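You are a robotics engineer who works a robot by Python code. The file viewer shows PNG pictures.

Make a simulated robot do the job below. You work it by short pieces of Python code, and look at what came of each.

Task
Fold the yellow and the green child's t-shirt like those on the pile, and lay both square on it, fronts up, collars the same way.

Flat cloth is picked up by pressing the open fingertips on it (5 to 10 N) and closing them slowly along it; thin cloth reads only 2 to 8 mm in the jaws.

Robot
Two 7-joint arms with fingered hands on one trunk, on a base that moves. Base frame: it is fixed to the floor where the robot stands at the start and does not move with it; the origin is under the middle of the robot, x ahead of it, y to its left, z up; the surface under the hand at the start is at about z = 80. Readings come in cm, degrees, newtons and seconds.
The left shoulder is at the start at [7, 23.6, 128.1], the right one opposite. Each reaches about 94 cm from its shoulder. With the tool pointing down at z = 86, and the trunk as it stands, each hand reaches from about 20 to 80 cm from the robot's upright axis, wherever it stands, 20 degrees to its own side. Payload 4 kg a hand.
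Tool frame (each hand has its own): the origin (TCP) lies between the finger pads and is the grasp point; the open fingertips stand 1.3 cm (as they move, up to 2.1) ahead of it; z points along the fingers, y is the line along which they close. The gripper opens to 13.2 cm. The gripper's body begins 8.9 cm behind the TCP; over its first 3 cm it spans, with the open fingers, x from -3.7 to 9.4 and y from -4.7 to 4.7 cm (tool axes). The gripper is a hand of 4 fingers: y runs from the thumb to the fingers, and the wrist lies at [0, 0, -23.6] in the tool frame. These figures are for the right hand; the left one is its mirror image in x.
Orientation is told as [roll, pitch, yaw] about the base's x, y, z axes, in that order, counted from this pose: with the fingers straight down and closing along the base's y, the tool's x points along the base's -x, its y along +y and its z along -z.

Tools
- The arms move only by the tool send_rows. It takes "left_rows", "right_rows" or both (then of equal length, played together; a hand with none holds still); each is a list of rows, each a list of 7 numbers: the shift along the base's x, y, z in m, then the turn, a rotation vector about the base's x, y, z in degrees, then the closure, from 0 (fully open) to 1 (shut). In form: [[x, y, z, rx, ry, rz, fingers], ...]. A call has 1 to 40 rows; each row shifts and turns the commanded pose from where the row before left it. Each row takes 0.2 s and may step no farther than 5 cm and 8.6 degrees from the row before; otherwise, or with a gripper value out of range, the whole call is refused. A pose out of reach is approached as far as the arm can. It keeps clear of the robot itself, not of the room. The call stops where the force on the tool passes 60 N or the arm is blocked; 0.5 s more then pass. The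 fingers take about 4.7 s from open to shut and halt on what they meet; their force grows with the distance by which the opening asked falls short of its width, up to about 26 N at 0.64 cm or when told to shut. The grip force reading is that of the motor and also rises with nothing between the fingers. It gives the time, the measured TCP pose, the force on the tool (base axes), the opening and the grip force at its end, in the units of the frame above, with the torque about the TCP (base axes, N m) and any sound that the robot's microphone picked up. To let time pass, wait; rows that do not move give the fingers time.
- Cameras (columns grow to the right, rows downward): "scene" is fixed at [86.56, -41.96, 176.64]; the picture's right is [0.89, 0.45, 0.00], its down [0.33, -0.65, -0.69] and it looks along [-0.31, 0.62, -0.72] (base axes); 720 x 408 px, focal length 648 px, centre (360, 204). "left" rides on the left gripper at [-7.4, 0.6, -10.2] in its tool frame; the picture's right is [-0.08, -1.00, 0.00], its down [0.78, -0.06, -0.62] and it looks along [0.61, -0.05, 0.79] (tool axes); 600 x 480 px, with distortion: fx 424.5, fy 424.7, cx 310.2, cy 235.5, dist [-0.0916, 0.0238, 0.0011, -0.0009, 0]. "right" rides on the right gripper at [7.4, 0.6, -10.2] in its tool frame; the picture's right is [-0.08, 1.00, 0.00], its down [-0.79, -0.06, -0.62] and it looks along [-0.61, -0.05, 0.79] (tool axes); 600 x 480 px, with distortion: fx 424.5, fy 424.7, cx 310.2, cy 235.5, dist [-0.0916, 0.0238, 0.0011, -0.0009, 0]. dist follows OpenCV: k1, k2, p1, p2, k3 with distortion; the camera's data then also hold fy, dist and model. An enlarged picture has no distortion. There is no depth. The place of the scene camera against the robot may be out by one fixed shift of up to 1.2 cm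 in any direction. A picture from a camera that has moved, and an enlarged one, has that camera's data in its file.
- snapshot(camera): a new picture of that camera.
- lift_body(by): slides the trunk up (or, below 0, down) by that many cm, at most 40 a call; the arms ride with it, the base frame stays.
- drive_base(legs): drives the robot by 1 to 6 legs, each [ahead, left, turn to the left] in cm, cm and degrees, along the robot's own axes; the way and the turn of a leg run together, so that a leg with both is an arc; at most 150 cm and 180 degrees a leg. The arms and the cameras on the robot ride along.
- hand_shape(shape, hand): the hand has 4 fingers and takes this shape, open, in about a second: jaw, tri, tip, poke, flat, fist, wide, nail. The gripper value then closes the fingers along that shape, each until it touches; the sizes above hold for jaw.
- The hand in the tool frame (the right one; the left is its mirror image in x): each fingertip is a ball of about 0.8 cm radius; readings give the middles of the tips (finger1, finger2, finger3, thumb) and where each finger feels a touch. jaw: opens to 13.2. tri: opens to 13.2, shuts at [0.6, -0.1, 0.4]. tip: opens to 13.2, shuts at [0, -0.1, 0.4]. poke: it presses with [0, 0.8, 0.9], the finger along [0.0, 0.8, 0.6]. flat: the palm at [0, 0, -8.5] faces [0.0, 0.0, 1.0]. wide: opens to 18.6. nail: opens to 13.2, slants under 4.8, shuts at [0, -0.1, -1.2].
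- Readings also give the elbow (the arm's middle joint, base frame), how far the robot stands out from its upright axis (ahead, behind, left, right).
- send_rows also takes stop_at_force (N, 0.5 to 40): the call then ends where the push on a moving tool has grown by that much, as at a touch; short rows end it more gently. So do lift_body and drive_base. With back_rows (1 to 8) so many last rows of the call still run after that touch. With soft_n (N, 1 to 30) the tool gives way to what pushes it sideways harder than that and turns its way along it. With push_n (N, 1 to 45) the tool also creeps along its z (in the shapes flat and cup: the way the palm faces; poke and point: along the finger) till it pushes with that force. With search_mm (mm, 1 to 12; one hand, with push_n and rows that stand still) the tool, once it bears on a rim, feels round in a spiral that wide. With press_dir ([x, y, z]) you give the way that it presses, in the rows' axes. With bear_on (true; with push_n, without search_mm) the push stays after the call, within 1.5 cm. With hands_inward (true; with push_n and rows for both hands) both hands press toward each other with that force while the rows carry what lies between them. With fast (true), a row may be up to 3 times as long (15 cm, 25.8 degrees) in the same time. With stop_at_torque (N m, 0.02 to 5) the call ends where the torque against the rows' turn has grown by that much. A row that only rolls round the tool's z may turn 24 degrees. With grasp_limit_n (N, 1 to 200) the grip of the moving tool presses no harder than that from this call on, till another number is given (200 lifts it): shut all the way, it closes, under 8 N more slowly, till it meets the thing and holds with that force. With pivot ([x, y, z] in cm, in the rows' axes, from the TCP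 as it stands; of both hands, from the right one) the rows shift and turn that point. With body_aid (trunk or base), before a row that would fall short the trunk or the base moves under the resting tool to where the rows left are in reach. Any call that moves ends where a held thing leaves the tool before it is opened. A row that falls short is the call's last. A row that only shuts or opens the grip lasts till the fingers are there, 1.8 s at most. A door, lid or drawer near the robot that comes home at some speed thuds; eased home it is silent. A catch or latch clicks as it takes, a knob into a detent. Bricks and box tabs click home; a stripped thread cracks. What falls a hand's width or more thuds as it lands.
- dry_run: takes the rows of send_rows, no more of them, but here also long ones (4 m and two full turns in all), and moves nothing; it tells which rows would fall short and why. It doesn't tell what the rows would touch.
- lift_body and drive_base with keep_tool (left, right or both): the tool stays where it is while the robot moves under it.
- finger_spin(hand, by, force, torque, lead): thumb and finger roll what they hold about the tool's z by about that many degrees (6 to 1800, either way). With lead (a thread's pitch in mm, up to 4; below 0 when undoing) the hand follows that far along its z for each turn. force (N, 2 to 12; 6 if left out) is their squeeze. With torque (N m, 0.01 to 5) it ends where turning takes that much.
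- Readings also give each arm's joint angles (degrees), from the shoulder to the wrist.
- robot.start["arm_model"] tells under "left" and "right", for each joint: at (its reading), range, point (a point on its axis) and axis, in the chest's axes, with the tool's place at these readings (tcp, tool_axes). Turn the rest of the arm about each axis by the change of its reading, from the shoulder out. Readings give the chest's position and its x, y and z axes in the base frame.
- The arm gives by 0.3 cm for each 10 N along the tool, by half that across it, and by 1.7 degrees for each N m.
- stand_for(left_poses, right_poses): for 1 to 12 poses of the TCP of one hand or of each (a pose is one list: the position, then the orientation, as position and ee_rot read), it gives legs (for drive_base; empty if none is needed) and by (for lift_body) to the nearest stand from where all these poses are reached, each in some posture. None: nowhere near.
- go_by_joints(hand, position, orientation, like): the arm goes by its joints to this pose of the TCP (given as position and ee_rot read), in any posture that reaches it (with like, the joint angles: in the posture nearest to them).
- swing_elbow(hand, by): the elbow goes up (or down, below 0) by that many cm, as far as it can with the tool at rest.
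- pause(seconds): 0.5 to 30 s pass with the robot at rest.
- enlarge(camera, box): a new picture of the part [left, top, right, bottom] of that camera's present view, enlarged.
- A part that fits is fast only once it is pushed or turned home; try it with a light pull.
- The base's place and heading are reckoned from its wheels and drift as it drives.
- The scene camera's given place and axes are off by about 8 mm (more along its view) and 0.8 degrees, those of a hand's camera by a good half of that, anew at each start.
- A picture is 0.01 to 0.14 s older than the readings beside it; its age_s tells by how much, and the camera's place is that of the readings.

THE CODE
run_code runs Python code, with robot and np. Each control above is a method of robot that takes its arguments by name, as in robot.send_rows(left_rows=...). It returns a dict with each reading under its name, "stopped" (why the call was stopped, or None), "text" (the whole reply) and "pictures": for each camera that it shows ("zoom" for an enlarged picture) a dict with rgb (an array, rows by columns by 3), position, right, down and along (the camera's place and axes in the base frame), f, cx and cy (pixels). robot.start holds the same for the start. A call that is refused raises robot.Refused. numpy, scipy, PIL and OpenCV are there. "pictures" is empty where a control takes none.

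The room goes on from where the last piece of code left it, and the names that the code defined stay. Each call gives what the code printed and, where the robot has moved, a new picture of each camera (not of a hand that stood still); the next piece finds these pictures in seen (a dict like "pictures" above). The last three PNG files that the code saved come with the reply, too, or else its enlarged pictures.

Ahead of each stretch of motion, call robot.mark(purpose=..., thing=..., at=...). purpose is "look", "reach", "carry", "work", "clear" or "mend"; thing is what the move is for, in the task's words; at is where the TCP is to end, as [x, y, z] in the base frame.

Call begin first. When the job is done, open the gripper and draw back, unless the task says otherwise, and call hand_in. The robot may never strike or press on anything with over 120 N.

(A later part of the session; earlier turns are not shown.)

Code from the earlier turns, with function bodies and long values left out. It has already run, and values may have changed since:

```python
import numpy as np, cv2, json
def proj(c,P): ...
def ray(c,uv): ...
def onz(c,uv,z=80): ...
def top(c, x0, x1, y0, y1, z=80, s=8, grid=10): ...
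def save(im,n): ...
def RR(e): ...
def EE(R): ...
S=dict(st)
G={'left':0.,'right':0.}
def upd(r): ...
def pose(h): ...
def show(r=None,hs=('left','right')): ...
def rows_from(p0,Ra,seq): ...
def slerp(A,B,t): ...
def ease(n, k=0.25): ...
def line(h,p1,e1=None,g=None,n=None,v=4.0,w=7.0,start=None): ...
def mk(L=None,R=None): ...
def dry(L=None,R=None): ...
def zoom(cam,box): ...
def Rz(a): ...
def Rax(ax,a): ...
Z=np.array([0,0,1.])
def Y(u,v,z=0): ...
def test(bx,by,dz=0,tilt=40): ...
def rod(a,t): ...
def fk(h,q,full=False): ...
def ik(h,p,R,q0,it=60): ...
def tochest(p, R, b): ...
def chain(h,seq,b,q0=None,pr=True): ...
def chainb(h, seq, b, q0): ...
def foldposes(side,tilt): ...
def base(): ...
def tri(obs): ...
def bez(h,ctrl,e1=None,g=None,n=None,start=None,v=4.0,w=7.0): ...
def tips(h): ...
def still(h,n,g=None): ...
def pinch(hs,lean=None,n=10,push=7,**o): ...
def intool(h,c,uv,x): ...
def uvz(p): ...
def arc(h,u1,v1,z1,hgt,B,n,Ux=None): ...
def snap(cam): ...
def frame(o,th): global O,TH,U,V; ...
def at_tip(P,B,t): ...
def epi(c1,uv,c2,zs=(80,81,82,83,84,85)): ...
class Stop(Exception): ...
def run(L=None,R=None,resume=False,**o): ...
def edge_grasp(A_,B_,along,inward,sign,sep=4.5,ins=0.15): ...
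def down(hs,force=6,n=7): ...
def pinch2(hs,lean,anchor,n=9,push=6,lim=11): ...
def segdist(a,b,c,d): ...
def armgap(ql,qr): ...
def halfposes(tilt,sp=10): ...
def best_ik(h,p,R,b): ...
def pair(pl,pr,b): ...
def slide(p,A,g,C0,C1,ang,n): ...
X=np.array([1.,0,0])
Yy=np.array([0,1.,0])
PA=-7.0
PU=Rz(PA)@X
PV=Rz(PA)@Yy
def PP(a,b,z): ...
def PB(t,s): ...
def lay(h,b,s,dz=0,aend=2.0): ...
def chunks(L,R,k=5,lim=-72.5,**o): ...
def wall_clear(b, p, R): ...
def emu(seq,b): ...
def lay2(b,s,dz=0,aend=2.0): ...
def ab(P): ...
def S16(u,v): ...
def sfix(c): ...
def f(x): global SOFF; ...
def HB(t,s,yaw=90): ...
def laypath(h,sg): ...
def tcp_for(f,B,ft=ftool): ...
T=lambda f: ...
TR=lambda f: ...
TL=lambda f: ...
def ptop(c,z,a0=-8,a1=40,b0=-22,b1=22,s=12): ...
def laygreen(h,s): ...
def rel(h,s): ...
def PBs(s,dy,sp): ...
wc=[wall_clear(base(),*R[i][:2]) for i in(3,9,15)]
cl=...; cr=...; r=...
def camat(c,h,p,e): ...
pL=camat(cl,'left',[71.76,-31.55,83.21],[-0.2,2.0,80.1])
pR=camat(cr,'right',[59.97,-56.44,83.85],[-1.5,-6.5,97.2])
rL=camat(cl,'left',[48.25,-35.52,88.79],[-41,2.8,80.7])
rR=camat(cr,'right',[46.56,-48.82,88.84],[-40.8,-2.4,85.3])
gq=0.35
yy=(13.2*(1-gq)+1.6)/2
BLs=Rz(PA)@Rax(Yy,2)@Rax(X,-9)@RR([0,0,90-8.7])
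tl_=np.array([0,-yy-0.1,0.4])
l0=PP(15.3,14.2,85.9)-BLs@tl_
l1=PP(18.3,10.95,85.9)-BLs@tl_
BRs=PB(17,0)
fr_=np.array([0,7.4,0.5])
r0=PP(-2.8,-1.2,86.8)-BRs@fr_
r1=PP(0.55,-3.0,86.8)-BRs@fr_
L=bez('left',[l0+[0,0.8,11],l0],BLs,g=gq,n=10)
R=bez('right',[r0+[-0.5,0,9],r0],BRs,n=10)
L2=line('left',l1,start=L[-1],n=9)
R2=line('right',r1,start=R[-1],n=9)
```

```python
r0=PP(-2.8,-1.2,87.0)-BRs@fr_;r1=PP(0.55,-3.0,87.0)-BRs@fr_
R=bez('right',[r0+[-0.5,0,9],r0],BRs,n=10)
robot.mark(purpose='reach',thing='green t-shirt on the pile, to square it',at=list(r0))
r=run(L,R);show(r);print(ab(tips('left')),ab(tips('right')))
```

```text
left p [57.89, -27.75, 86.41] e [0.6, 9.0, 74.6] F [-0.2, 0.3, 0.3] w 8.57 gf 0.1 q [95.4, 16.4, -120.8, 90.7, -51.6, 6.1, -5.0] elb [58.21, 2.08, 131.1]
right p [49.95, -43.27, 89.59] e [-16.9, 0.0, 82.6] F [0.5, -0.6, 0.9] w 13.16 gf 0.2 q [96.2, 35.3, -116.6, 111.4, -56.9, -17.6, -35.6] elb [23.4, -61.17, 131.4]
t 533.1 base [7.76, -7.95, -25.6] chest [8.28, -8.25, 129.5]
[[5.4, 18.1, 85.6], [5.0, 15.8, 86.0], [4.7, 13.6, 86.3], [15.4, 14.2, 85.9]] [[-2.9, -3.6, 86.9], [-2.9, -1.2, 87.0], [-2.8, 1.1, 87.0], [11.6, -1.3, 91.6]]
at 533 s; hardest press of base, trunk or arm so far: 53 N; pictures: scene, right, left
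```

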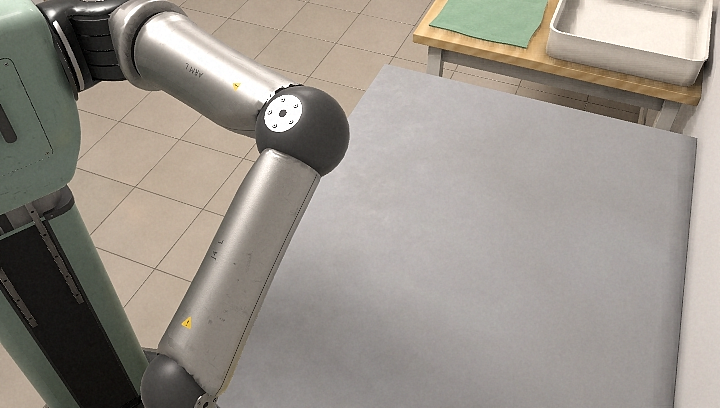

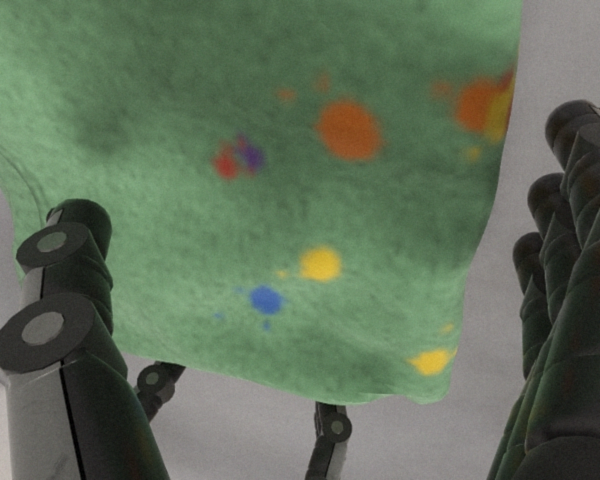

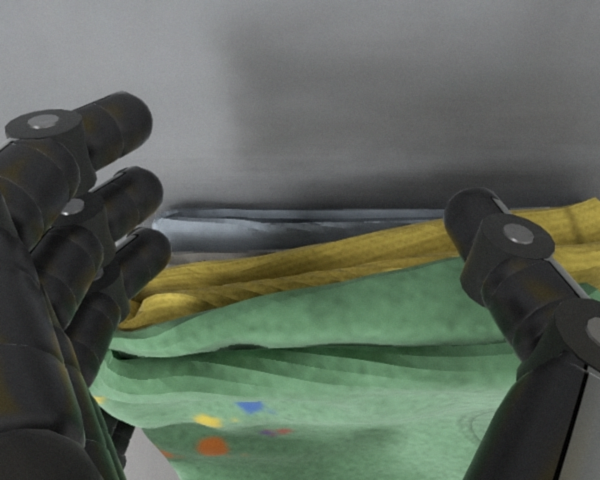

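```python
cl2=snap('left');cr2=snap('right')
for zz in(85,85.5,86,86.5): print(zz,'side',ab(onz(cl2,[(440,260),(340,278),(215,312)],zz)),'top',ab(onz(cl,[(340,61),(290,65),(200,73)],zz)))
for zz in(86.5,87,87.5): print(zz,'fold',ab(onz(cr2,[(516,90),(497,180),(470,262)],zz)),ab(onz(cr,[(520,170),(508,205),(494,242)],zz)))
```

```text
85 side [[14.7, 11.4, 85.0], [10.9, 10.5, 85.0], [5.3, 8.2, 85.0]] top [[15.2, 12.0, 85.0], [11.9, 11.5, 85.0], [5.9, 10.6, 85.0]]
85.5 side [[14.5, 12.1, 85.5], [10.9, 11.2, 85.5], [5.5, 9.0, 85.5]] top [[15.1, 12.1, 85.5], [11.9, 11.6, 85.5], [6.0, 10.8, 85.5]]
86 side [[14.3, 12.7, 86.0], [10.9, 11.8, 86.0], [5.8, 9.8, 86.0]] top [[15.1, 12.3, 86.0], [11.8, 11.8, 86.0], [6.0, 10.9, 86.0]]
86.5 side [[14.1, 13.3, 86.5], [10.9, 12.5, 86.5], [6.1, 10.5, 86.5]] top [[15.0, 12.4, 86.5], [11.8, 11.9, 86.5], [6.1, 11.1, 86.5]]
86.5 fold [[-1.2, -4.3, 86.5], [-1.2, -1.4, 86.5], [-0.8, 2.2, 86.5]] [[-1.4, -4.1, 86.5], [-1.2, -1.0, 86.5], [-0.8, 2.7, 86.5]]
87 fold [[-1.1, -4.5, 87.0], [-1.1, -1.6, 87.0], [-0.8, 1.8, 87.0]] [[-1.2, -4.4, 87.0], [-1.0, -1.4, 87.0], [-0.6, 2.2, 87.0]]
87.5 fold [[-1.1, -4.6, 87.5], [-1.0, -1.9, 87.5], [-0.7, 1.3, 87.5]] [[-0.9, -4.7, 87.5], [-0.7, -1.7, 87.5], [-0.4, 1.8, 87.5]]
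at 533 s; hardest press of base, trunk or arm so far: 53 N; pictures: none, as the robot has not moved
```

```python
BL3=Rz(PA)@Rax(Yy,4.5)@Rax(X,-9)@RR([0,0,90-8.7]);l1=PP(18.2,10.9,85.8)-BL3@tl_
r1=PP(0.45,-3.0,87.1)-BRs@fr_
L=line('left',l1,BL3,n=10);R=line('right',r1,n=10)
L3=line('left',l1+PV*2.5-PU*0.3+[0,0,0.5],start=L[-1],n=4);R3=line('right',r1-PU*2.2+[0,0,0.5],start=R[-1],n=4)
L3+=bez('left',[l1+PV*3+[0,0,11],PP(12,12.5,106)],PB(4,0),g=0.0,start=L3[-1],n=11);R3+=bez('right',[r1-PU*2+[0,0,10],PP(12,-13,106)],PB(4,0),g=0.0,start=R3[-1],n=11)
r=dry(L+L3,R+R3);wc=[wall_clear(base(),*R3[i][:2]) for i in(3,8,14)];print(wc)
if 'every row' in r['text'] and min(wc)>3:
    robot.mark(purpose='work',thing='green t-shirt: square it on the pile',at=list(r1))
    r=run(L,R);show(r)
    robot.mark(purpose='clear',thing='the pile',at=list(R3[-1][0]))
    r=run(L3,R3,resume=True);show(r)
    cl=snap('left');cr=snap('right');save(np.hstack([ptop(cl,87.3),ptop(cr,87.3)]),'t.png')
    zl=robot.enlarge(camera='left',box=[90,0,490,320])['pictures']['zoom'];zr=robot.enlarge(camera='right',box=[130,0,530,320])['pictures']['zoom']
    save(np.hstack([zl['rgb'],zr['rgb']]),'zz.png')
```

```text
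every row is in reach
left fingertips at the last pose, as now bent (base frame): [[54.7, -27.7, 105.2], [54.4, -30.0, 105.2], [54.2, -32.3, 105.2], [64.7, -31.3, 106.0]]
right fingertips at the last pose, as now bent (base frame): [[48.7, -57.3, 104.9], [49.0, -55.0, 104.9], [49.3, -52.7, 105.0], [63.8, -56.8, 106.2]]
[np.float64(8.3), np.float64(8.7), np.float64(11.1)]
left p [60.43, -31.47, 86.51] e [3.3, 10.0, 75.1] F [-0.5, 0.8, 0.4] w 8.57 gf 0.1 q [93.7, 10.6, -120.4, 76.9, -52.2, 14.9, -9.8] elb [57.2, -1.29, 130.21]
right p [52.98, -45.47, 89.71] e [-16.9, 0.0, 82.5] F [0.3, -0.3, 1.0] w 13.16 gf 0.1 q [96.0, 34.3, -116.0, 104.2, -55.9, -13.8, -40.8] elb [23.89, -60.8, 131.29]
t 535.4 base [7.76, -7.95, -25.6] chest [8.28, -8.27, 129.5]
left p [59.47, -30.59, 106.01] e [-3.7, -0.2, 82.9] F [-0.1, 0.3, 0.4] w 13.19 gf 0.1 q [116.3, 7.2, -114.7, 87.1, -70.9, 23.2, 7.0] elb [53.59, -1.99, 143.89]
right p [56.28, -55.84, 105.99] e [-4.0, -0.4, 83.1] F [0.1, -0.1, 0.5] w 13.16 gf 0.0 q [113.4, 28.1, -118.1, 77.1, -74.4, 21.8, -60.8] elb [25.01, -57.69, 140.9]
t 539.5 base [7.76, -7.95, -25.6] chest [8.3, -8.3, 129.56]
at 540 s; hardest press of base, trunk or arm so far: 53 N; pictures: scene, right, left, t.png, zz.png
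```

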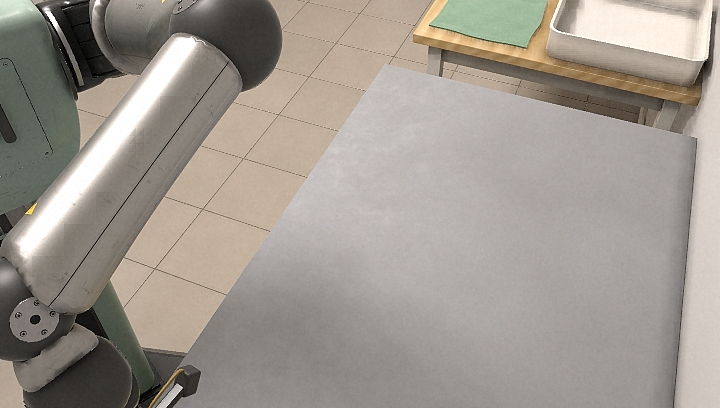

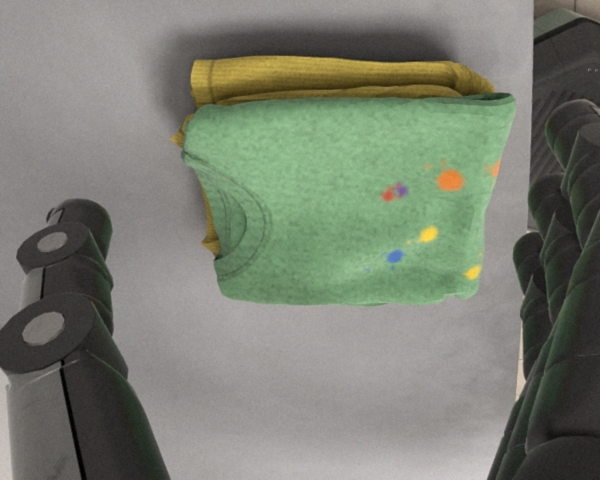

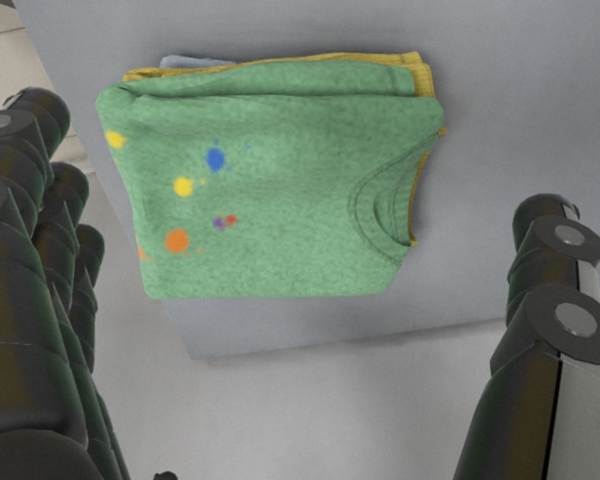

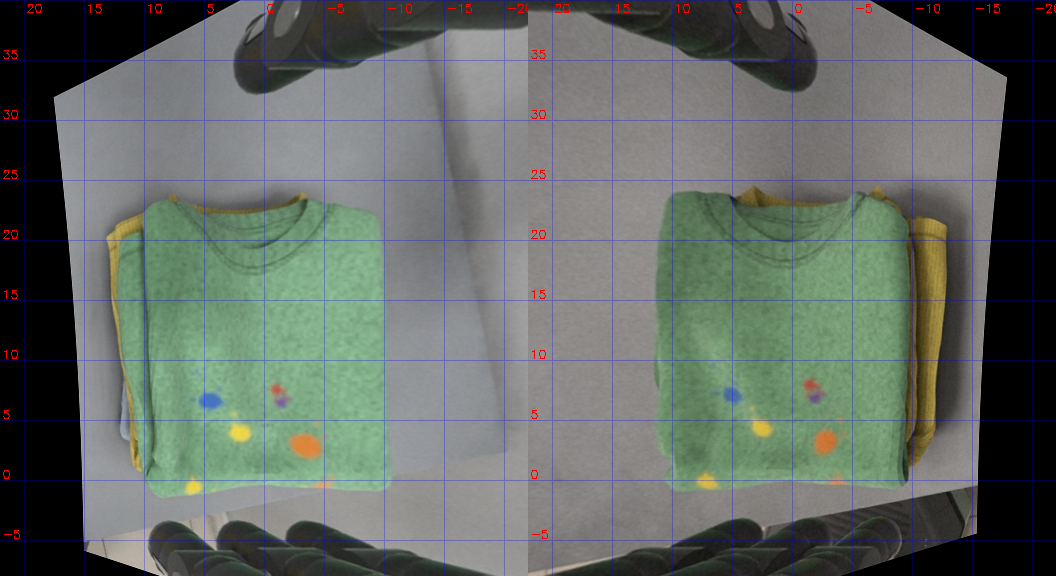

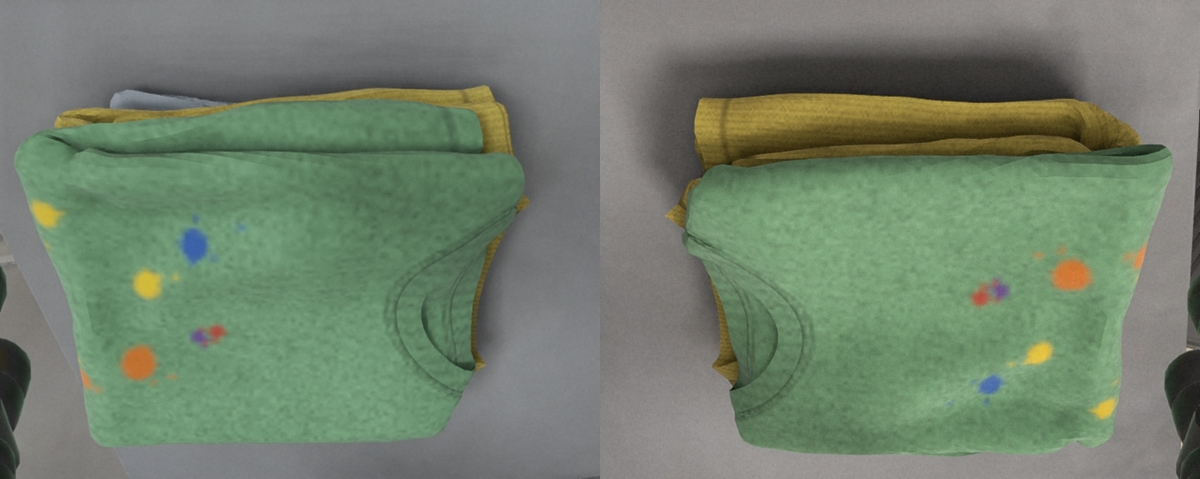

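```python
L=bez('left',[PP(14.3,8.0,97),PP(14.5,7.3,88.3)],PB(0,-3.5),g=0.5,n=11);R=bez('right',[PP(14.3,-7.0,97),PP(14.5,-6.3,88.3)],PB(0,3.5),g=0.5,n=11)
r=dry(L,R);wc=[wall_clear(base(),*R[i][:2]) for i in(5,10)];print(wc)
if 'every row' in r['text'] and min(wc)>3:
    robot.mark(purpose='reach',thing='green t-shirt on the pile, to square it',at=list(R[-1][0]))
    r=run(L,R);show(r);down(['left','right'],2,12);print(ab(tips('left')),ab(tips('right')))
```

```text
every row is in reach
left fingertips at the last pose, as now bent (base frame): [[54.2, -32.9, 87.6], [53.9, -35.1, 87.7], [53.6, -37.4, 87.9], [68.8, -37.0, 87.9]]
right fingertips at the last pose, as now bent (base frame): [[52.0, -50.8, 87.7], [52.3, -48.5, 87.8], [52.6, -46.3, 87.9], [67.2, -50.4, 88.0]]
[np.float64(13.7), np.float64(16.5)]
left p [61.24, -36.0, 88.33] e [-0.2, 3.2, 82.9] F [-0.3, 0.1, 1.0] w 7.0 gf 10.8 q [95.7, -2.9, -123.8, 64.5, -57.2, 18.9, 0.3] elb [53.61, -8.49, 131.52]
right p [59.58, -49.42, 88.27] e [-0.2, -3.4, 83.1] F [0.0, 0.0, 1.4] w 6.73 gf 12.9 q [93.1, 15.7, -119.7, 61.9, -63.3, 18.5, -59.1] elb [31.99, -53.09, 130.09]
t 542.3 base [7.76, -7.95, -25.6] chest [8.31, -8.29, 129.74]
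left z 88.05 F [-0.7, 0.1, 1.3] cop y 1.33 cop x 1.72
right z 88.17 F [-0.5, 0.2, 1.5] cop y 1.75 cop x 2.24
[[11.7, 9.6, 87.5], [11.7, 7.2, 87.5], [11.7, 5.1, 87.7], [17.6, 7.3, 87.7]] [[11.4, -8.5, 87.5], [11.5, -6.1, 87.7], [11.6, -3.9, 87.8], [17.9, -6.2, 87.9]]
at 545 s; hardest press of base, trunk or arm so far: 53 N; pictures: scene, right, left
```

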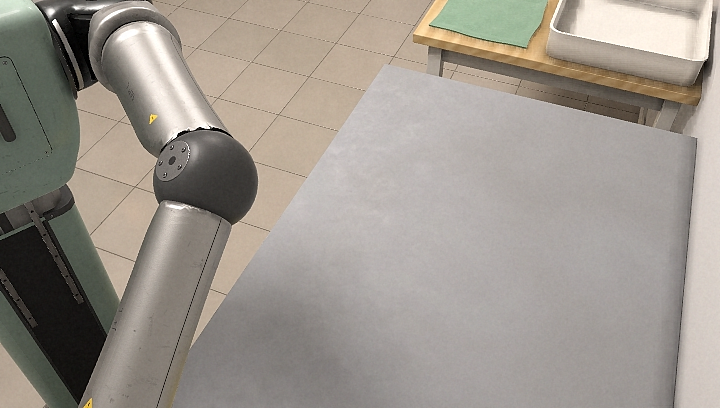

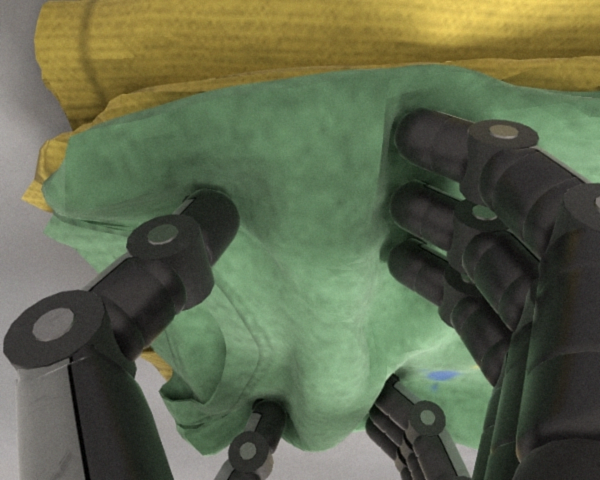

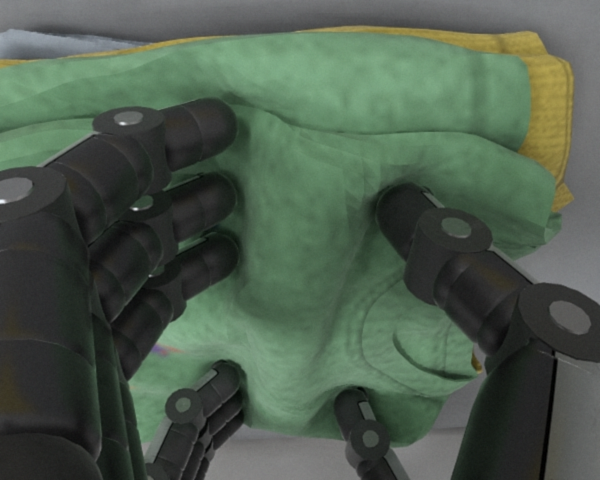

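```python
cl3=snap('left');cr3=snap('right');print(S['left_grip_width'],S['right_grip_width'],S['left_grip_force'],S['right_grip_force'],G)
save(np.hstack([ptop(cl3,87.5,-4,30,-16,16,16),ptop(cr3,87.5,-4,30,-16,16,16)]),'t.png')
print('blue now',ab(onz(cr3,(442,376),87.8)),'neck now',[(ab(P),e) for P,e in [tri([(cl3,(395,335)),(cr3,(225,345))])]],'neck before',ab(tri([(cl,(371,207)),(cr,(246,223))])[0]))
```

```text
4.25 4.76 1.0 0.3 {'left': 0.5, 'right': 0.5}
blue now [[9.3, 3.7, 87.8]] neck now [([[18.6, 0.9, 87.4]], [array([4.1, 1.7]), array([ 4. , -1.6])])] neck before [[19.5, 0.7, 87.6]]
at 549 s; hardest press of base, trunk or arm so far: 53 N; pictures: t.png
```

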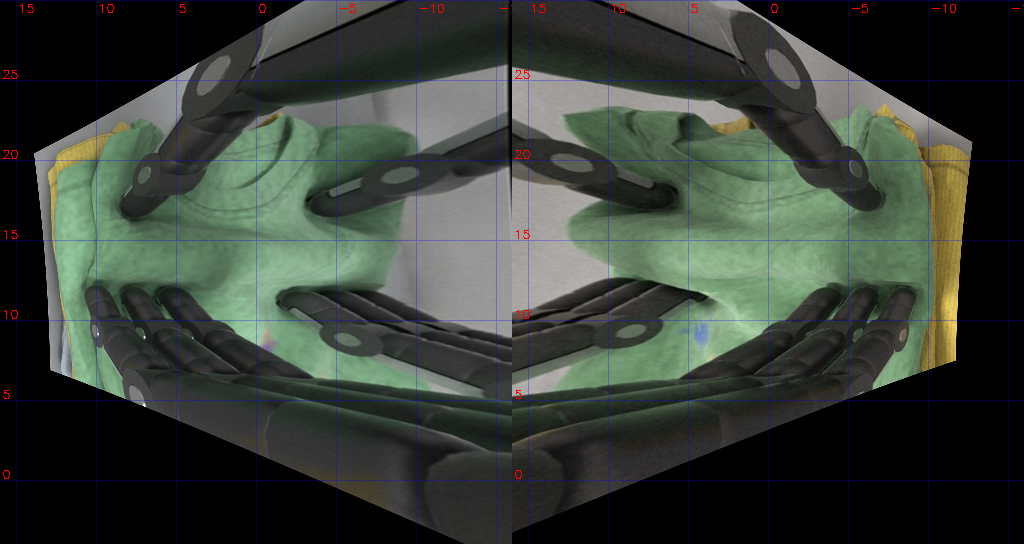

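```python
robot.mark(purpose='work',thing='green t-shirt: spread it forward, square on the pile',at=list(PP(16.0,-6.8,88.1)))
pl,Al=pose('left');pr,Ar=pose('right')
sh=PU*1.45-PV*0.5
L=[(pl+sh*t,Al,0.42) for t in np.linspace(0,1,8)[1:]]+[(pl+sh,Al,0.42)]*3
R=[(pr+sh*t,Ar,0.42) for t in np.linspace(0,1,8)[1:]]+[(pr+sh,Ar,0.42)]*3
r=run(L,R,resume=True);show(r);print(ab(tips('left')),ab(tips('right')))
cl3=snap('left');cr3=snap('right')
print(S['left_grip_width'],S['right_grip_width'])
save(np.hstack([ptop(cl3,87.5,-4,30,-16,16,16),ptop(cr3,87.5,-4,30,-16,16,16)]),'t.png')
```

```text
left p [62.65, -36.74, 88.11] e [-0.3, 3.6, 82.9] F [-0.5, 0.5, 0.7] w 5.75 gf 1.1 q [94.8, -4.6, -125.0, 59.4, -56.8, 21.1, -2.1] elb [53.11, -9.39, 130.91]
right p [61.06, -50.15, 88.1] e [-0.2, -3.4, 83.1] F [-0.4, 0.2, 1.3] w 5.71 gf 1.3 q [92.3, 12.6, -121.2, 55.1, -63.3, 21.6, -61.8] elb [33.0, -51.6, 129.52]
t 551.2 base [7.76, -7.95, -25.6] chest [8.33, -8.29, 129.74]
[[12.3, 9.0, 87.4], [12.3, 6.7, 87.5], [12.0, 4.4, 87.7], [19.8, 6.7, 87.8]] [[12.1, -9.0, 87.5], [12.3, -6.7, 87.4], [12.4, -4.5, 87.7], [19.6, -6.7, 87.7]]
5.75 5.71
at 551 s; hardest press of base, trunk or arm so far: 53 N; pictures: scene, right, left, t.png
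```

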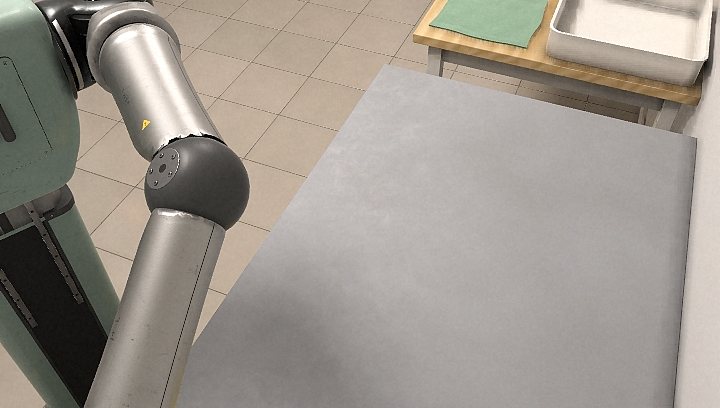

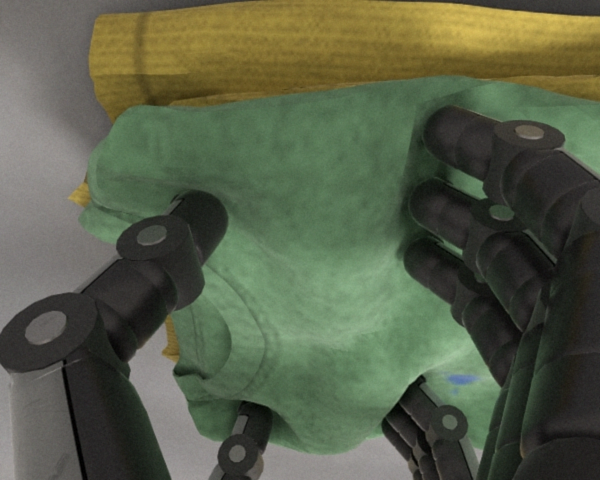

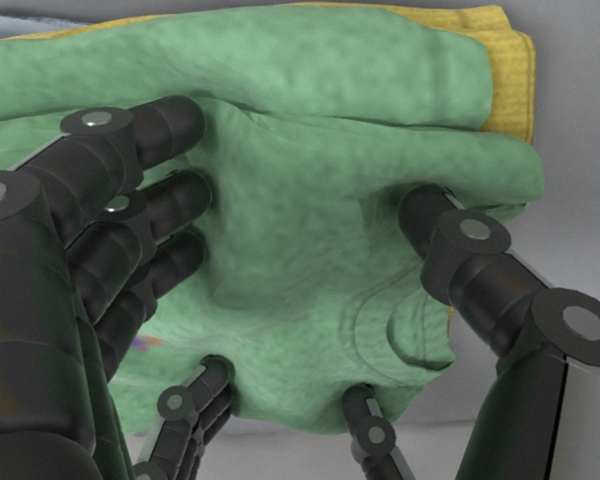

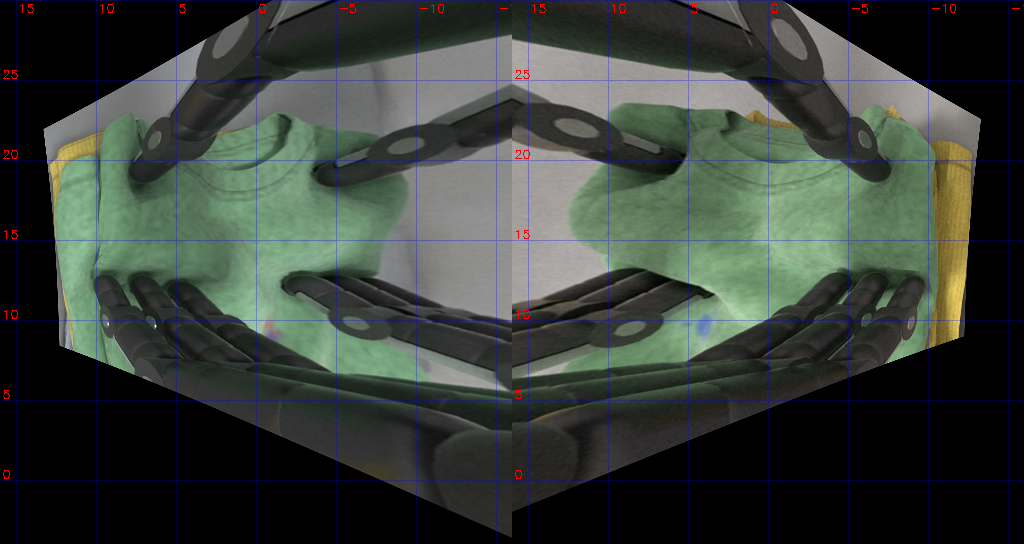

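```python
print('neck now',ab(tri([(cl3,(389,322)),(cr3,(229,338))])[0]),'blue',ab(onz(cr3,(461,379),87.8)))
pl,Al=pose('left');pr,Ar=pose('right')
sh=PU*0.9-Z*0.15
gs=np.linspace(0.42,0.27,7)[1:];ts=np.linspace(0,1,7)[1:]
L=[(pl+sh*t,Al,g) for t,g in zip(ts,gs)]+[(pl+sh,Al,0.27)]*3
R=[(pr+sh*t,Ar,g) for t,g in zip(ts,gs)]+[(pr+sh,Ar,0.27)]*3
r=run(L,R,resume=True);show(r);print(ab(tips('left')),ab(tips('right')))
cl3=snap('left');cr3=snap('right')
save(np.hstack([ptop(cl3,87.5,-4,30,-16,16,16),ptop(cr3,87.5,-4,30,-16,16,16)]),'t.png')
```

```text
neck now [[19.9, 0.5, 86.9]] blue [[9.8, 3.5, 87.8]]
left p [63.54, -36.87, 87.88] e [-0.3, 3.6, 82.9] F [-0.3, 0.4, 0.9] w 9.79 gf 0.2 q [94.3, -5.4, -125.9, 56.6, -56.6, 22.5, -3.5] elb [52.8, -9.7, 130.49]
right p [62.02, -50.3, 87.95] e [-0.2, -3.4, 83.1] F [0.3, 0.0, 1.2] w 9.62 gf 0.0 q [91.6, 10.3, -122.3, 50.7, -63.2, 23.7, -63.3] elb [33.8, -50.42, 129.09]
t 557.1 base [7.76, -7.95, -25.6] chest [8.36, -8.29, 129.74]
[[11.3, 9.0, 87.2], [11.3, 6.7, 87.4], [10.8, 4.4, 87.5], [22.6, 6.7, 87.5]] [[11.2, -9.0, 87.3], [11.3, -6.8, 87.4], [11.2, -4.5, 87.6], [22.6, -6.8, 87.6]]
at 558 s; hardest press of base, trunk or arm so far: 53 N; pictures: scene, right, left, t.png
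```

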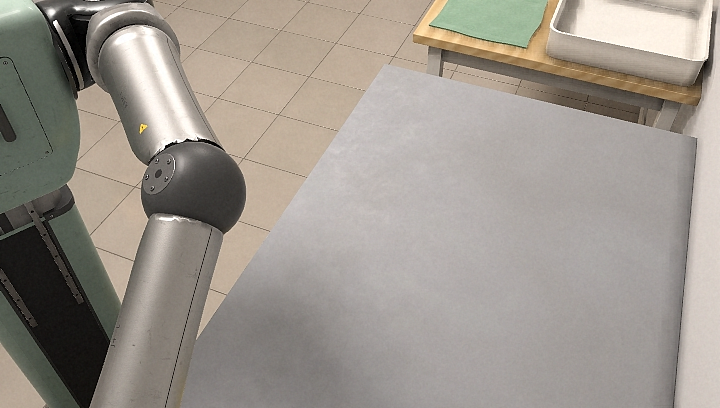

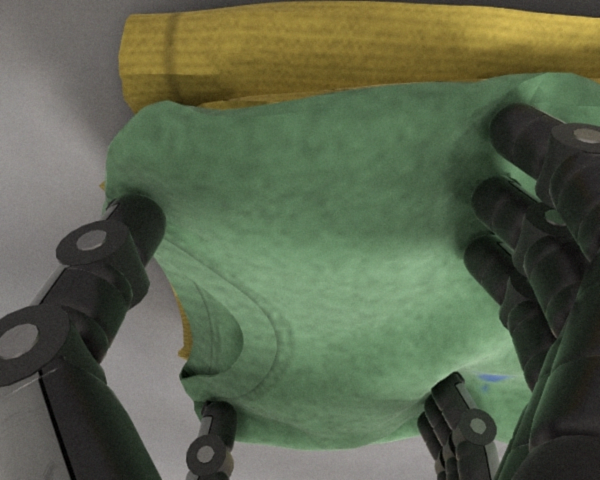

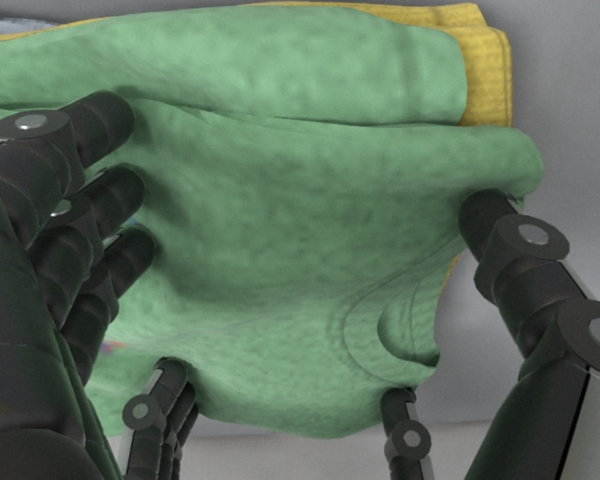

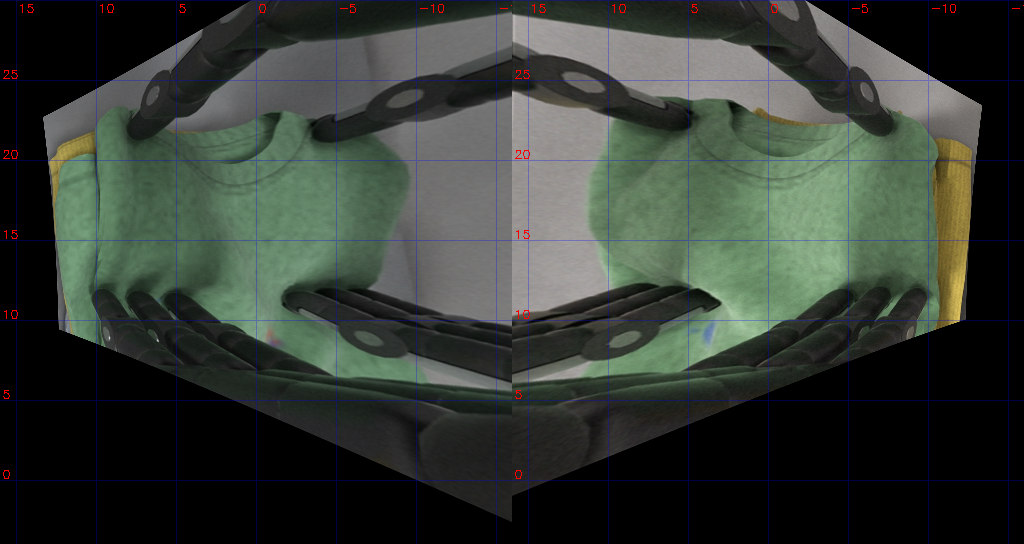

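```python
pl,Al=pose('left');pr,Ar=pose('right')
L=line('left',pl+[0,0,3],n=4);R=line('right',pr+[0,0,3],n=4)
L+=bez('left',[pl+[0,0,10],PP(12,12.5,106)],PB(4,0),g=0.0,start=L[-1],n=10);R+=bez('right',[pr+[0,0,10],PP(12,-13,106)],PB(4,0),g=0.0,start=R[-1],n=10)
robot.mark(purpose='clear',thing='the pile',at=list(R[-1][0]))
r=run(L,R,resume=True);show(r)
cl4=snap('left');cr4=snap('right');save(np.hstack([ptop(cl4,87.5),ptop(cr4,87.5)]),'t.png')
zl=robot.enlarge(camera='left',box=[90,0,490,320])['pictures']['zoom'];zr=robot.enlarge(camera='right',box=[130,0,530,320])['pictures']['zoom']
save(np.hstack([zl['rgb'],zr['rgb']]),'zz.png')
```

```text
left p [59.44, -30.52, 106.03] e [-4.1, -0.1, 83.1] F [0.1, 0.0, 0.4] w 13.12 gf 0.2 q [116.4, 7.4, -114.7, 87.7, -70.7, 22.6, 7.6] elb [53.69, -1.91, 144.0]
right p [56.2, -55.83, 106.03] e [-3.7, 0.2, 82.8] F [0.2, -0.3, 0.6] w 13.16 gf 0.0 q [114.6, 27.2, -120.7, 77.5, -72.8, 23.1, -59.5] elb [25.21, -57.3, 141.61]
t 561.4 base [7.76, -7.95, -25.6] chest [8.27, -8.27, 129.65]
at 561 s; hardest press of base, trunk or arm so far: 53 N; pictures: scene, right, left, t.png, zz.png
```

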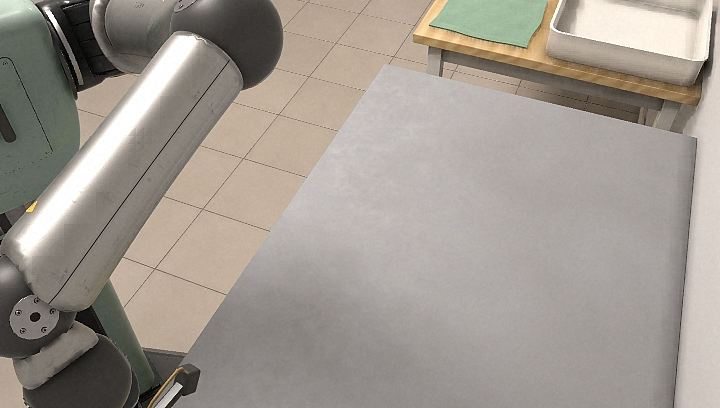

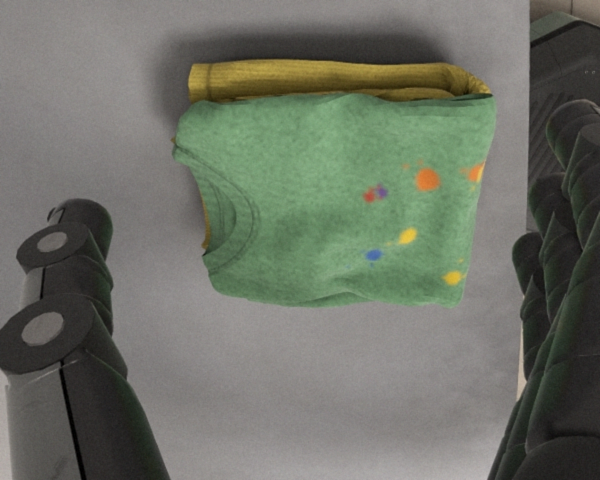

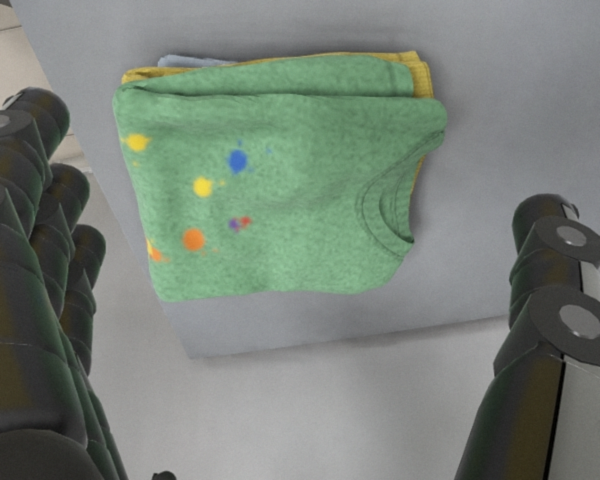

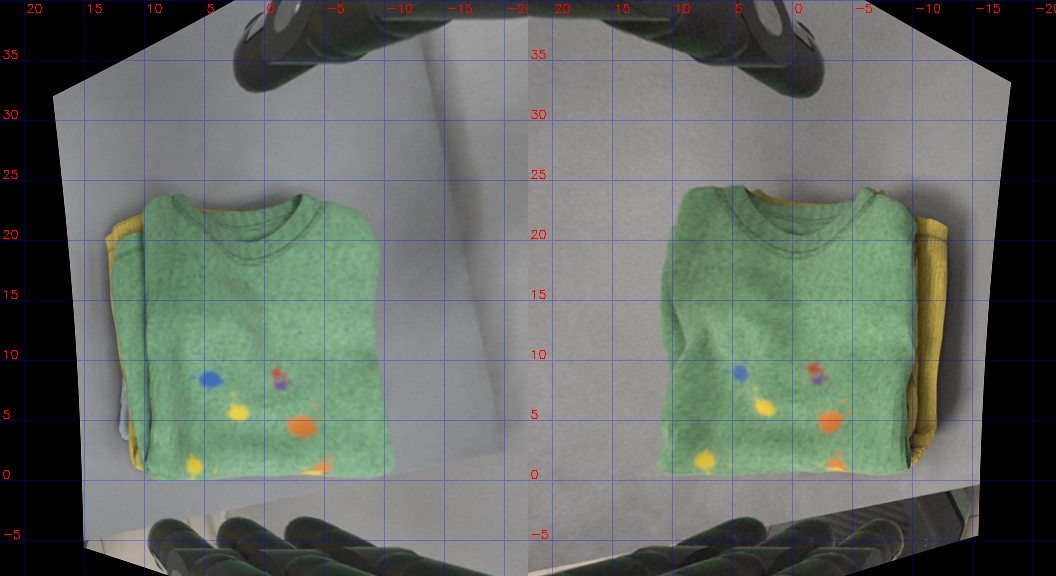

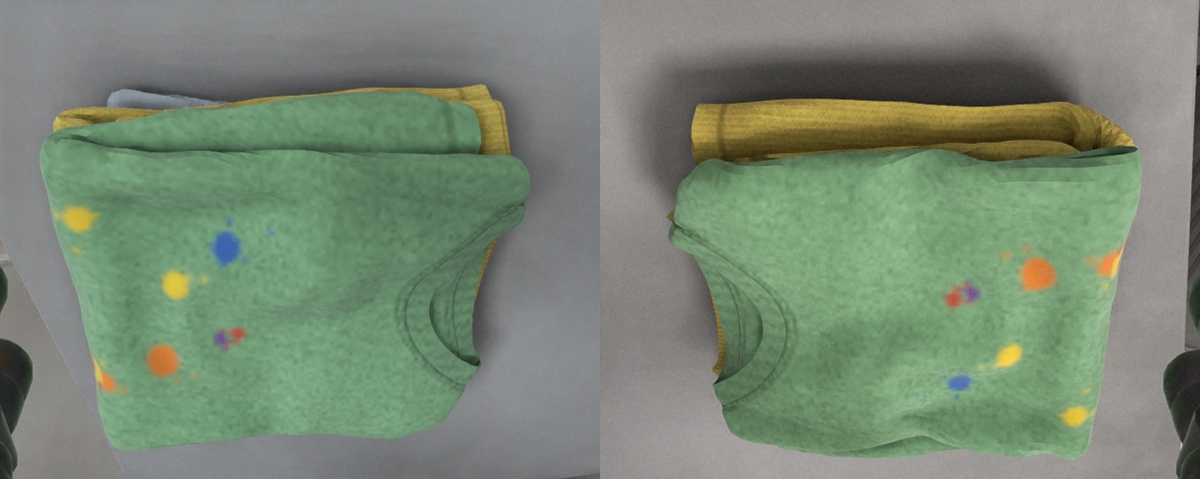

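```python
cs=snap('scene');s0=robot.start['pictures']['scene']
save(np.vstack([s0['rgb'],cs['rgb']]),'s.png')
for nm,ul,ur in(('blue',(238,160),(374,255)),('yellow',(203,187),(408,236)),('orange',(193,240),(427,180)),('red',(246,221),(369,196)),('neck',(380,213),(236,222)),('fold spot',(137,143),(453,277))):
    P,e=tri([(cl4,ul),(cr4,ur)]);print(nm,ab(P))
print('old pile corner before/after',ab(onz(cl,(163,56),81)),ab(onz(cl4,(160,56),81)))
print('green corners',ab(onz(cl4,[(113,95),(445,112)],87.2)),ab(onz(cr4,[(493,97),(190,103),(173,150)],87.2)))
```

```text
blue [[8.7, 4.5, 87.3]]
yellow [[5.9, 2.2, 87.6]]
orange [[4.7, -3.1, 87.5]]
red [[9.1, -1.5, 87.0]]
neck [[20.3, 0.2, 87.7]]
fold spot [[1.7, 6.3, 88.5]]
old pile corner before/after [[2.1, 10.2, 81.0]] [[2.0, 10.2, 81.0]]
green corners [[0.0, 9.2, 87.2], [23.6, 9.0, 87.2]] [[0.8, -9.4, 87.2], [22.1, -10.1, 87.2], [24.4, -6.5, 87.2]]
at 561 s; hardest press of base, trunk or arm so far: 53 N; pictures: s.png
```

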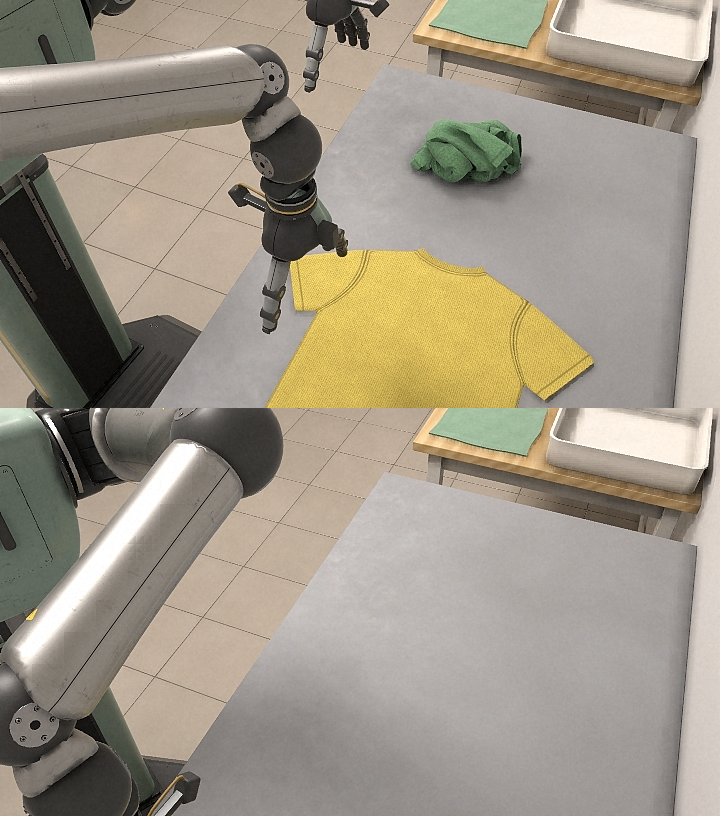

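Request:
hand_in()

```text
Handed in.
```

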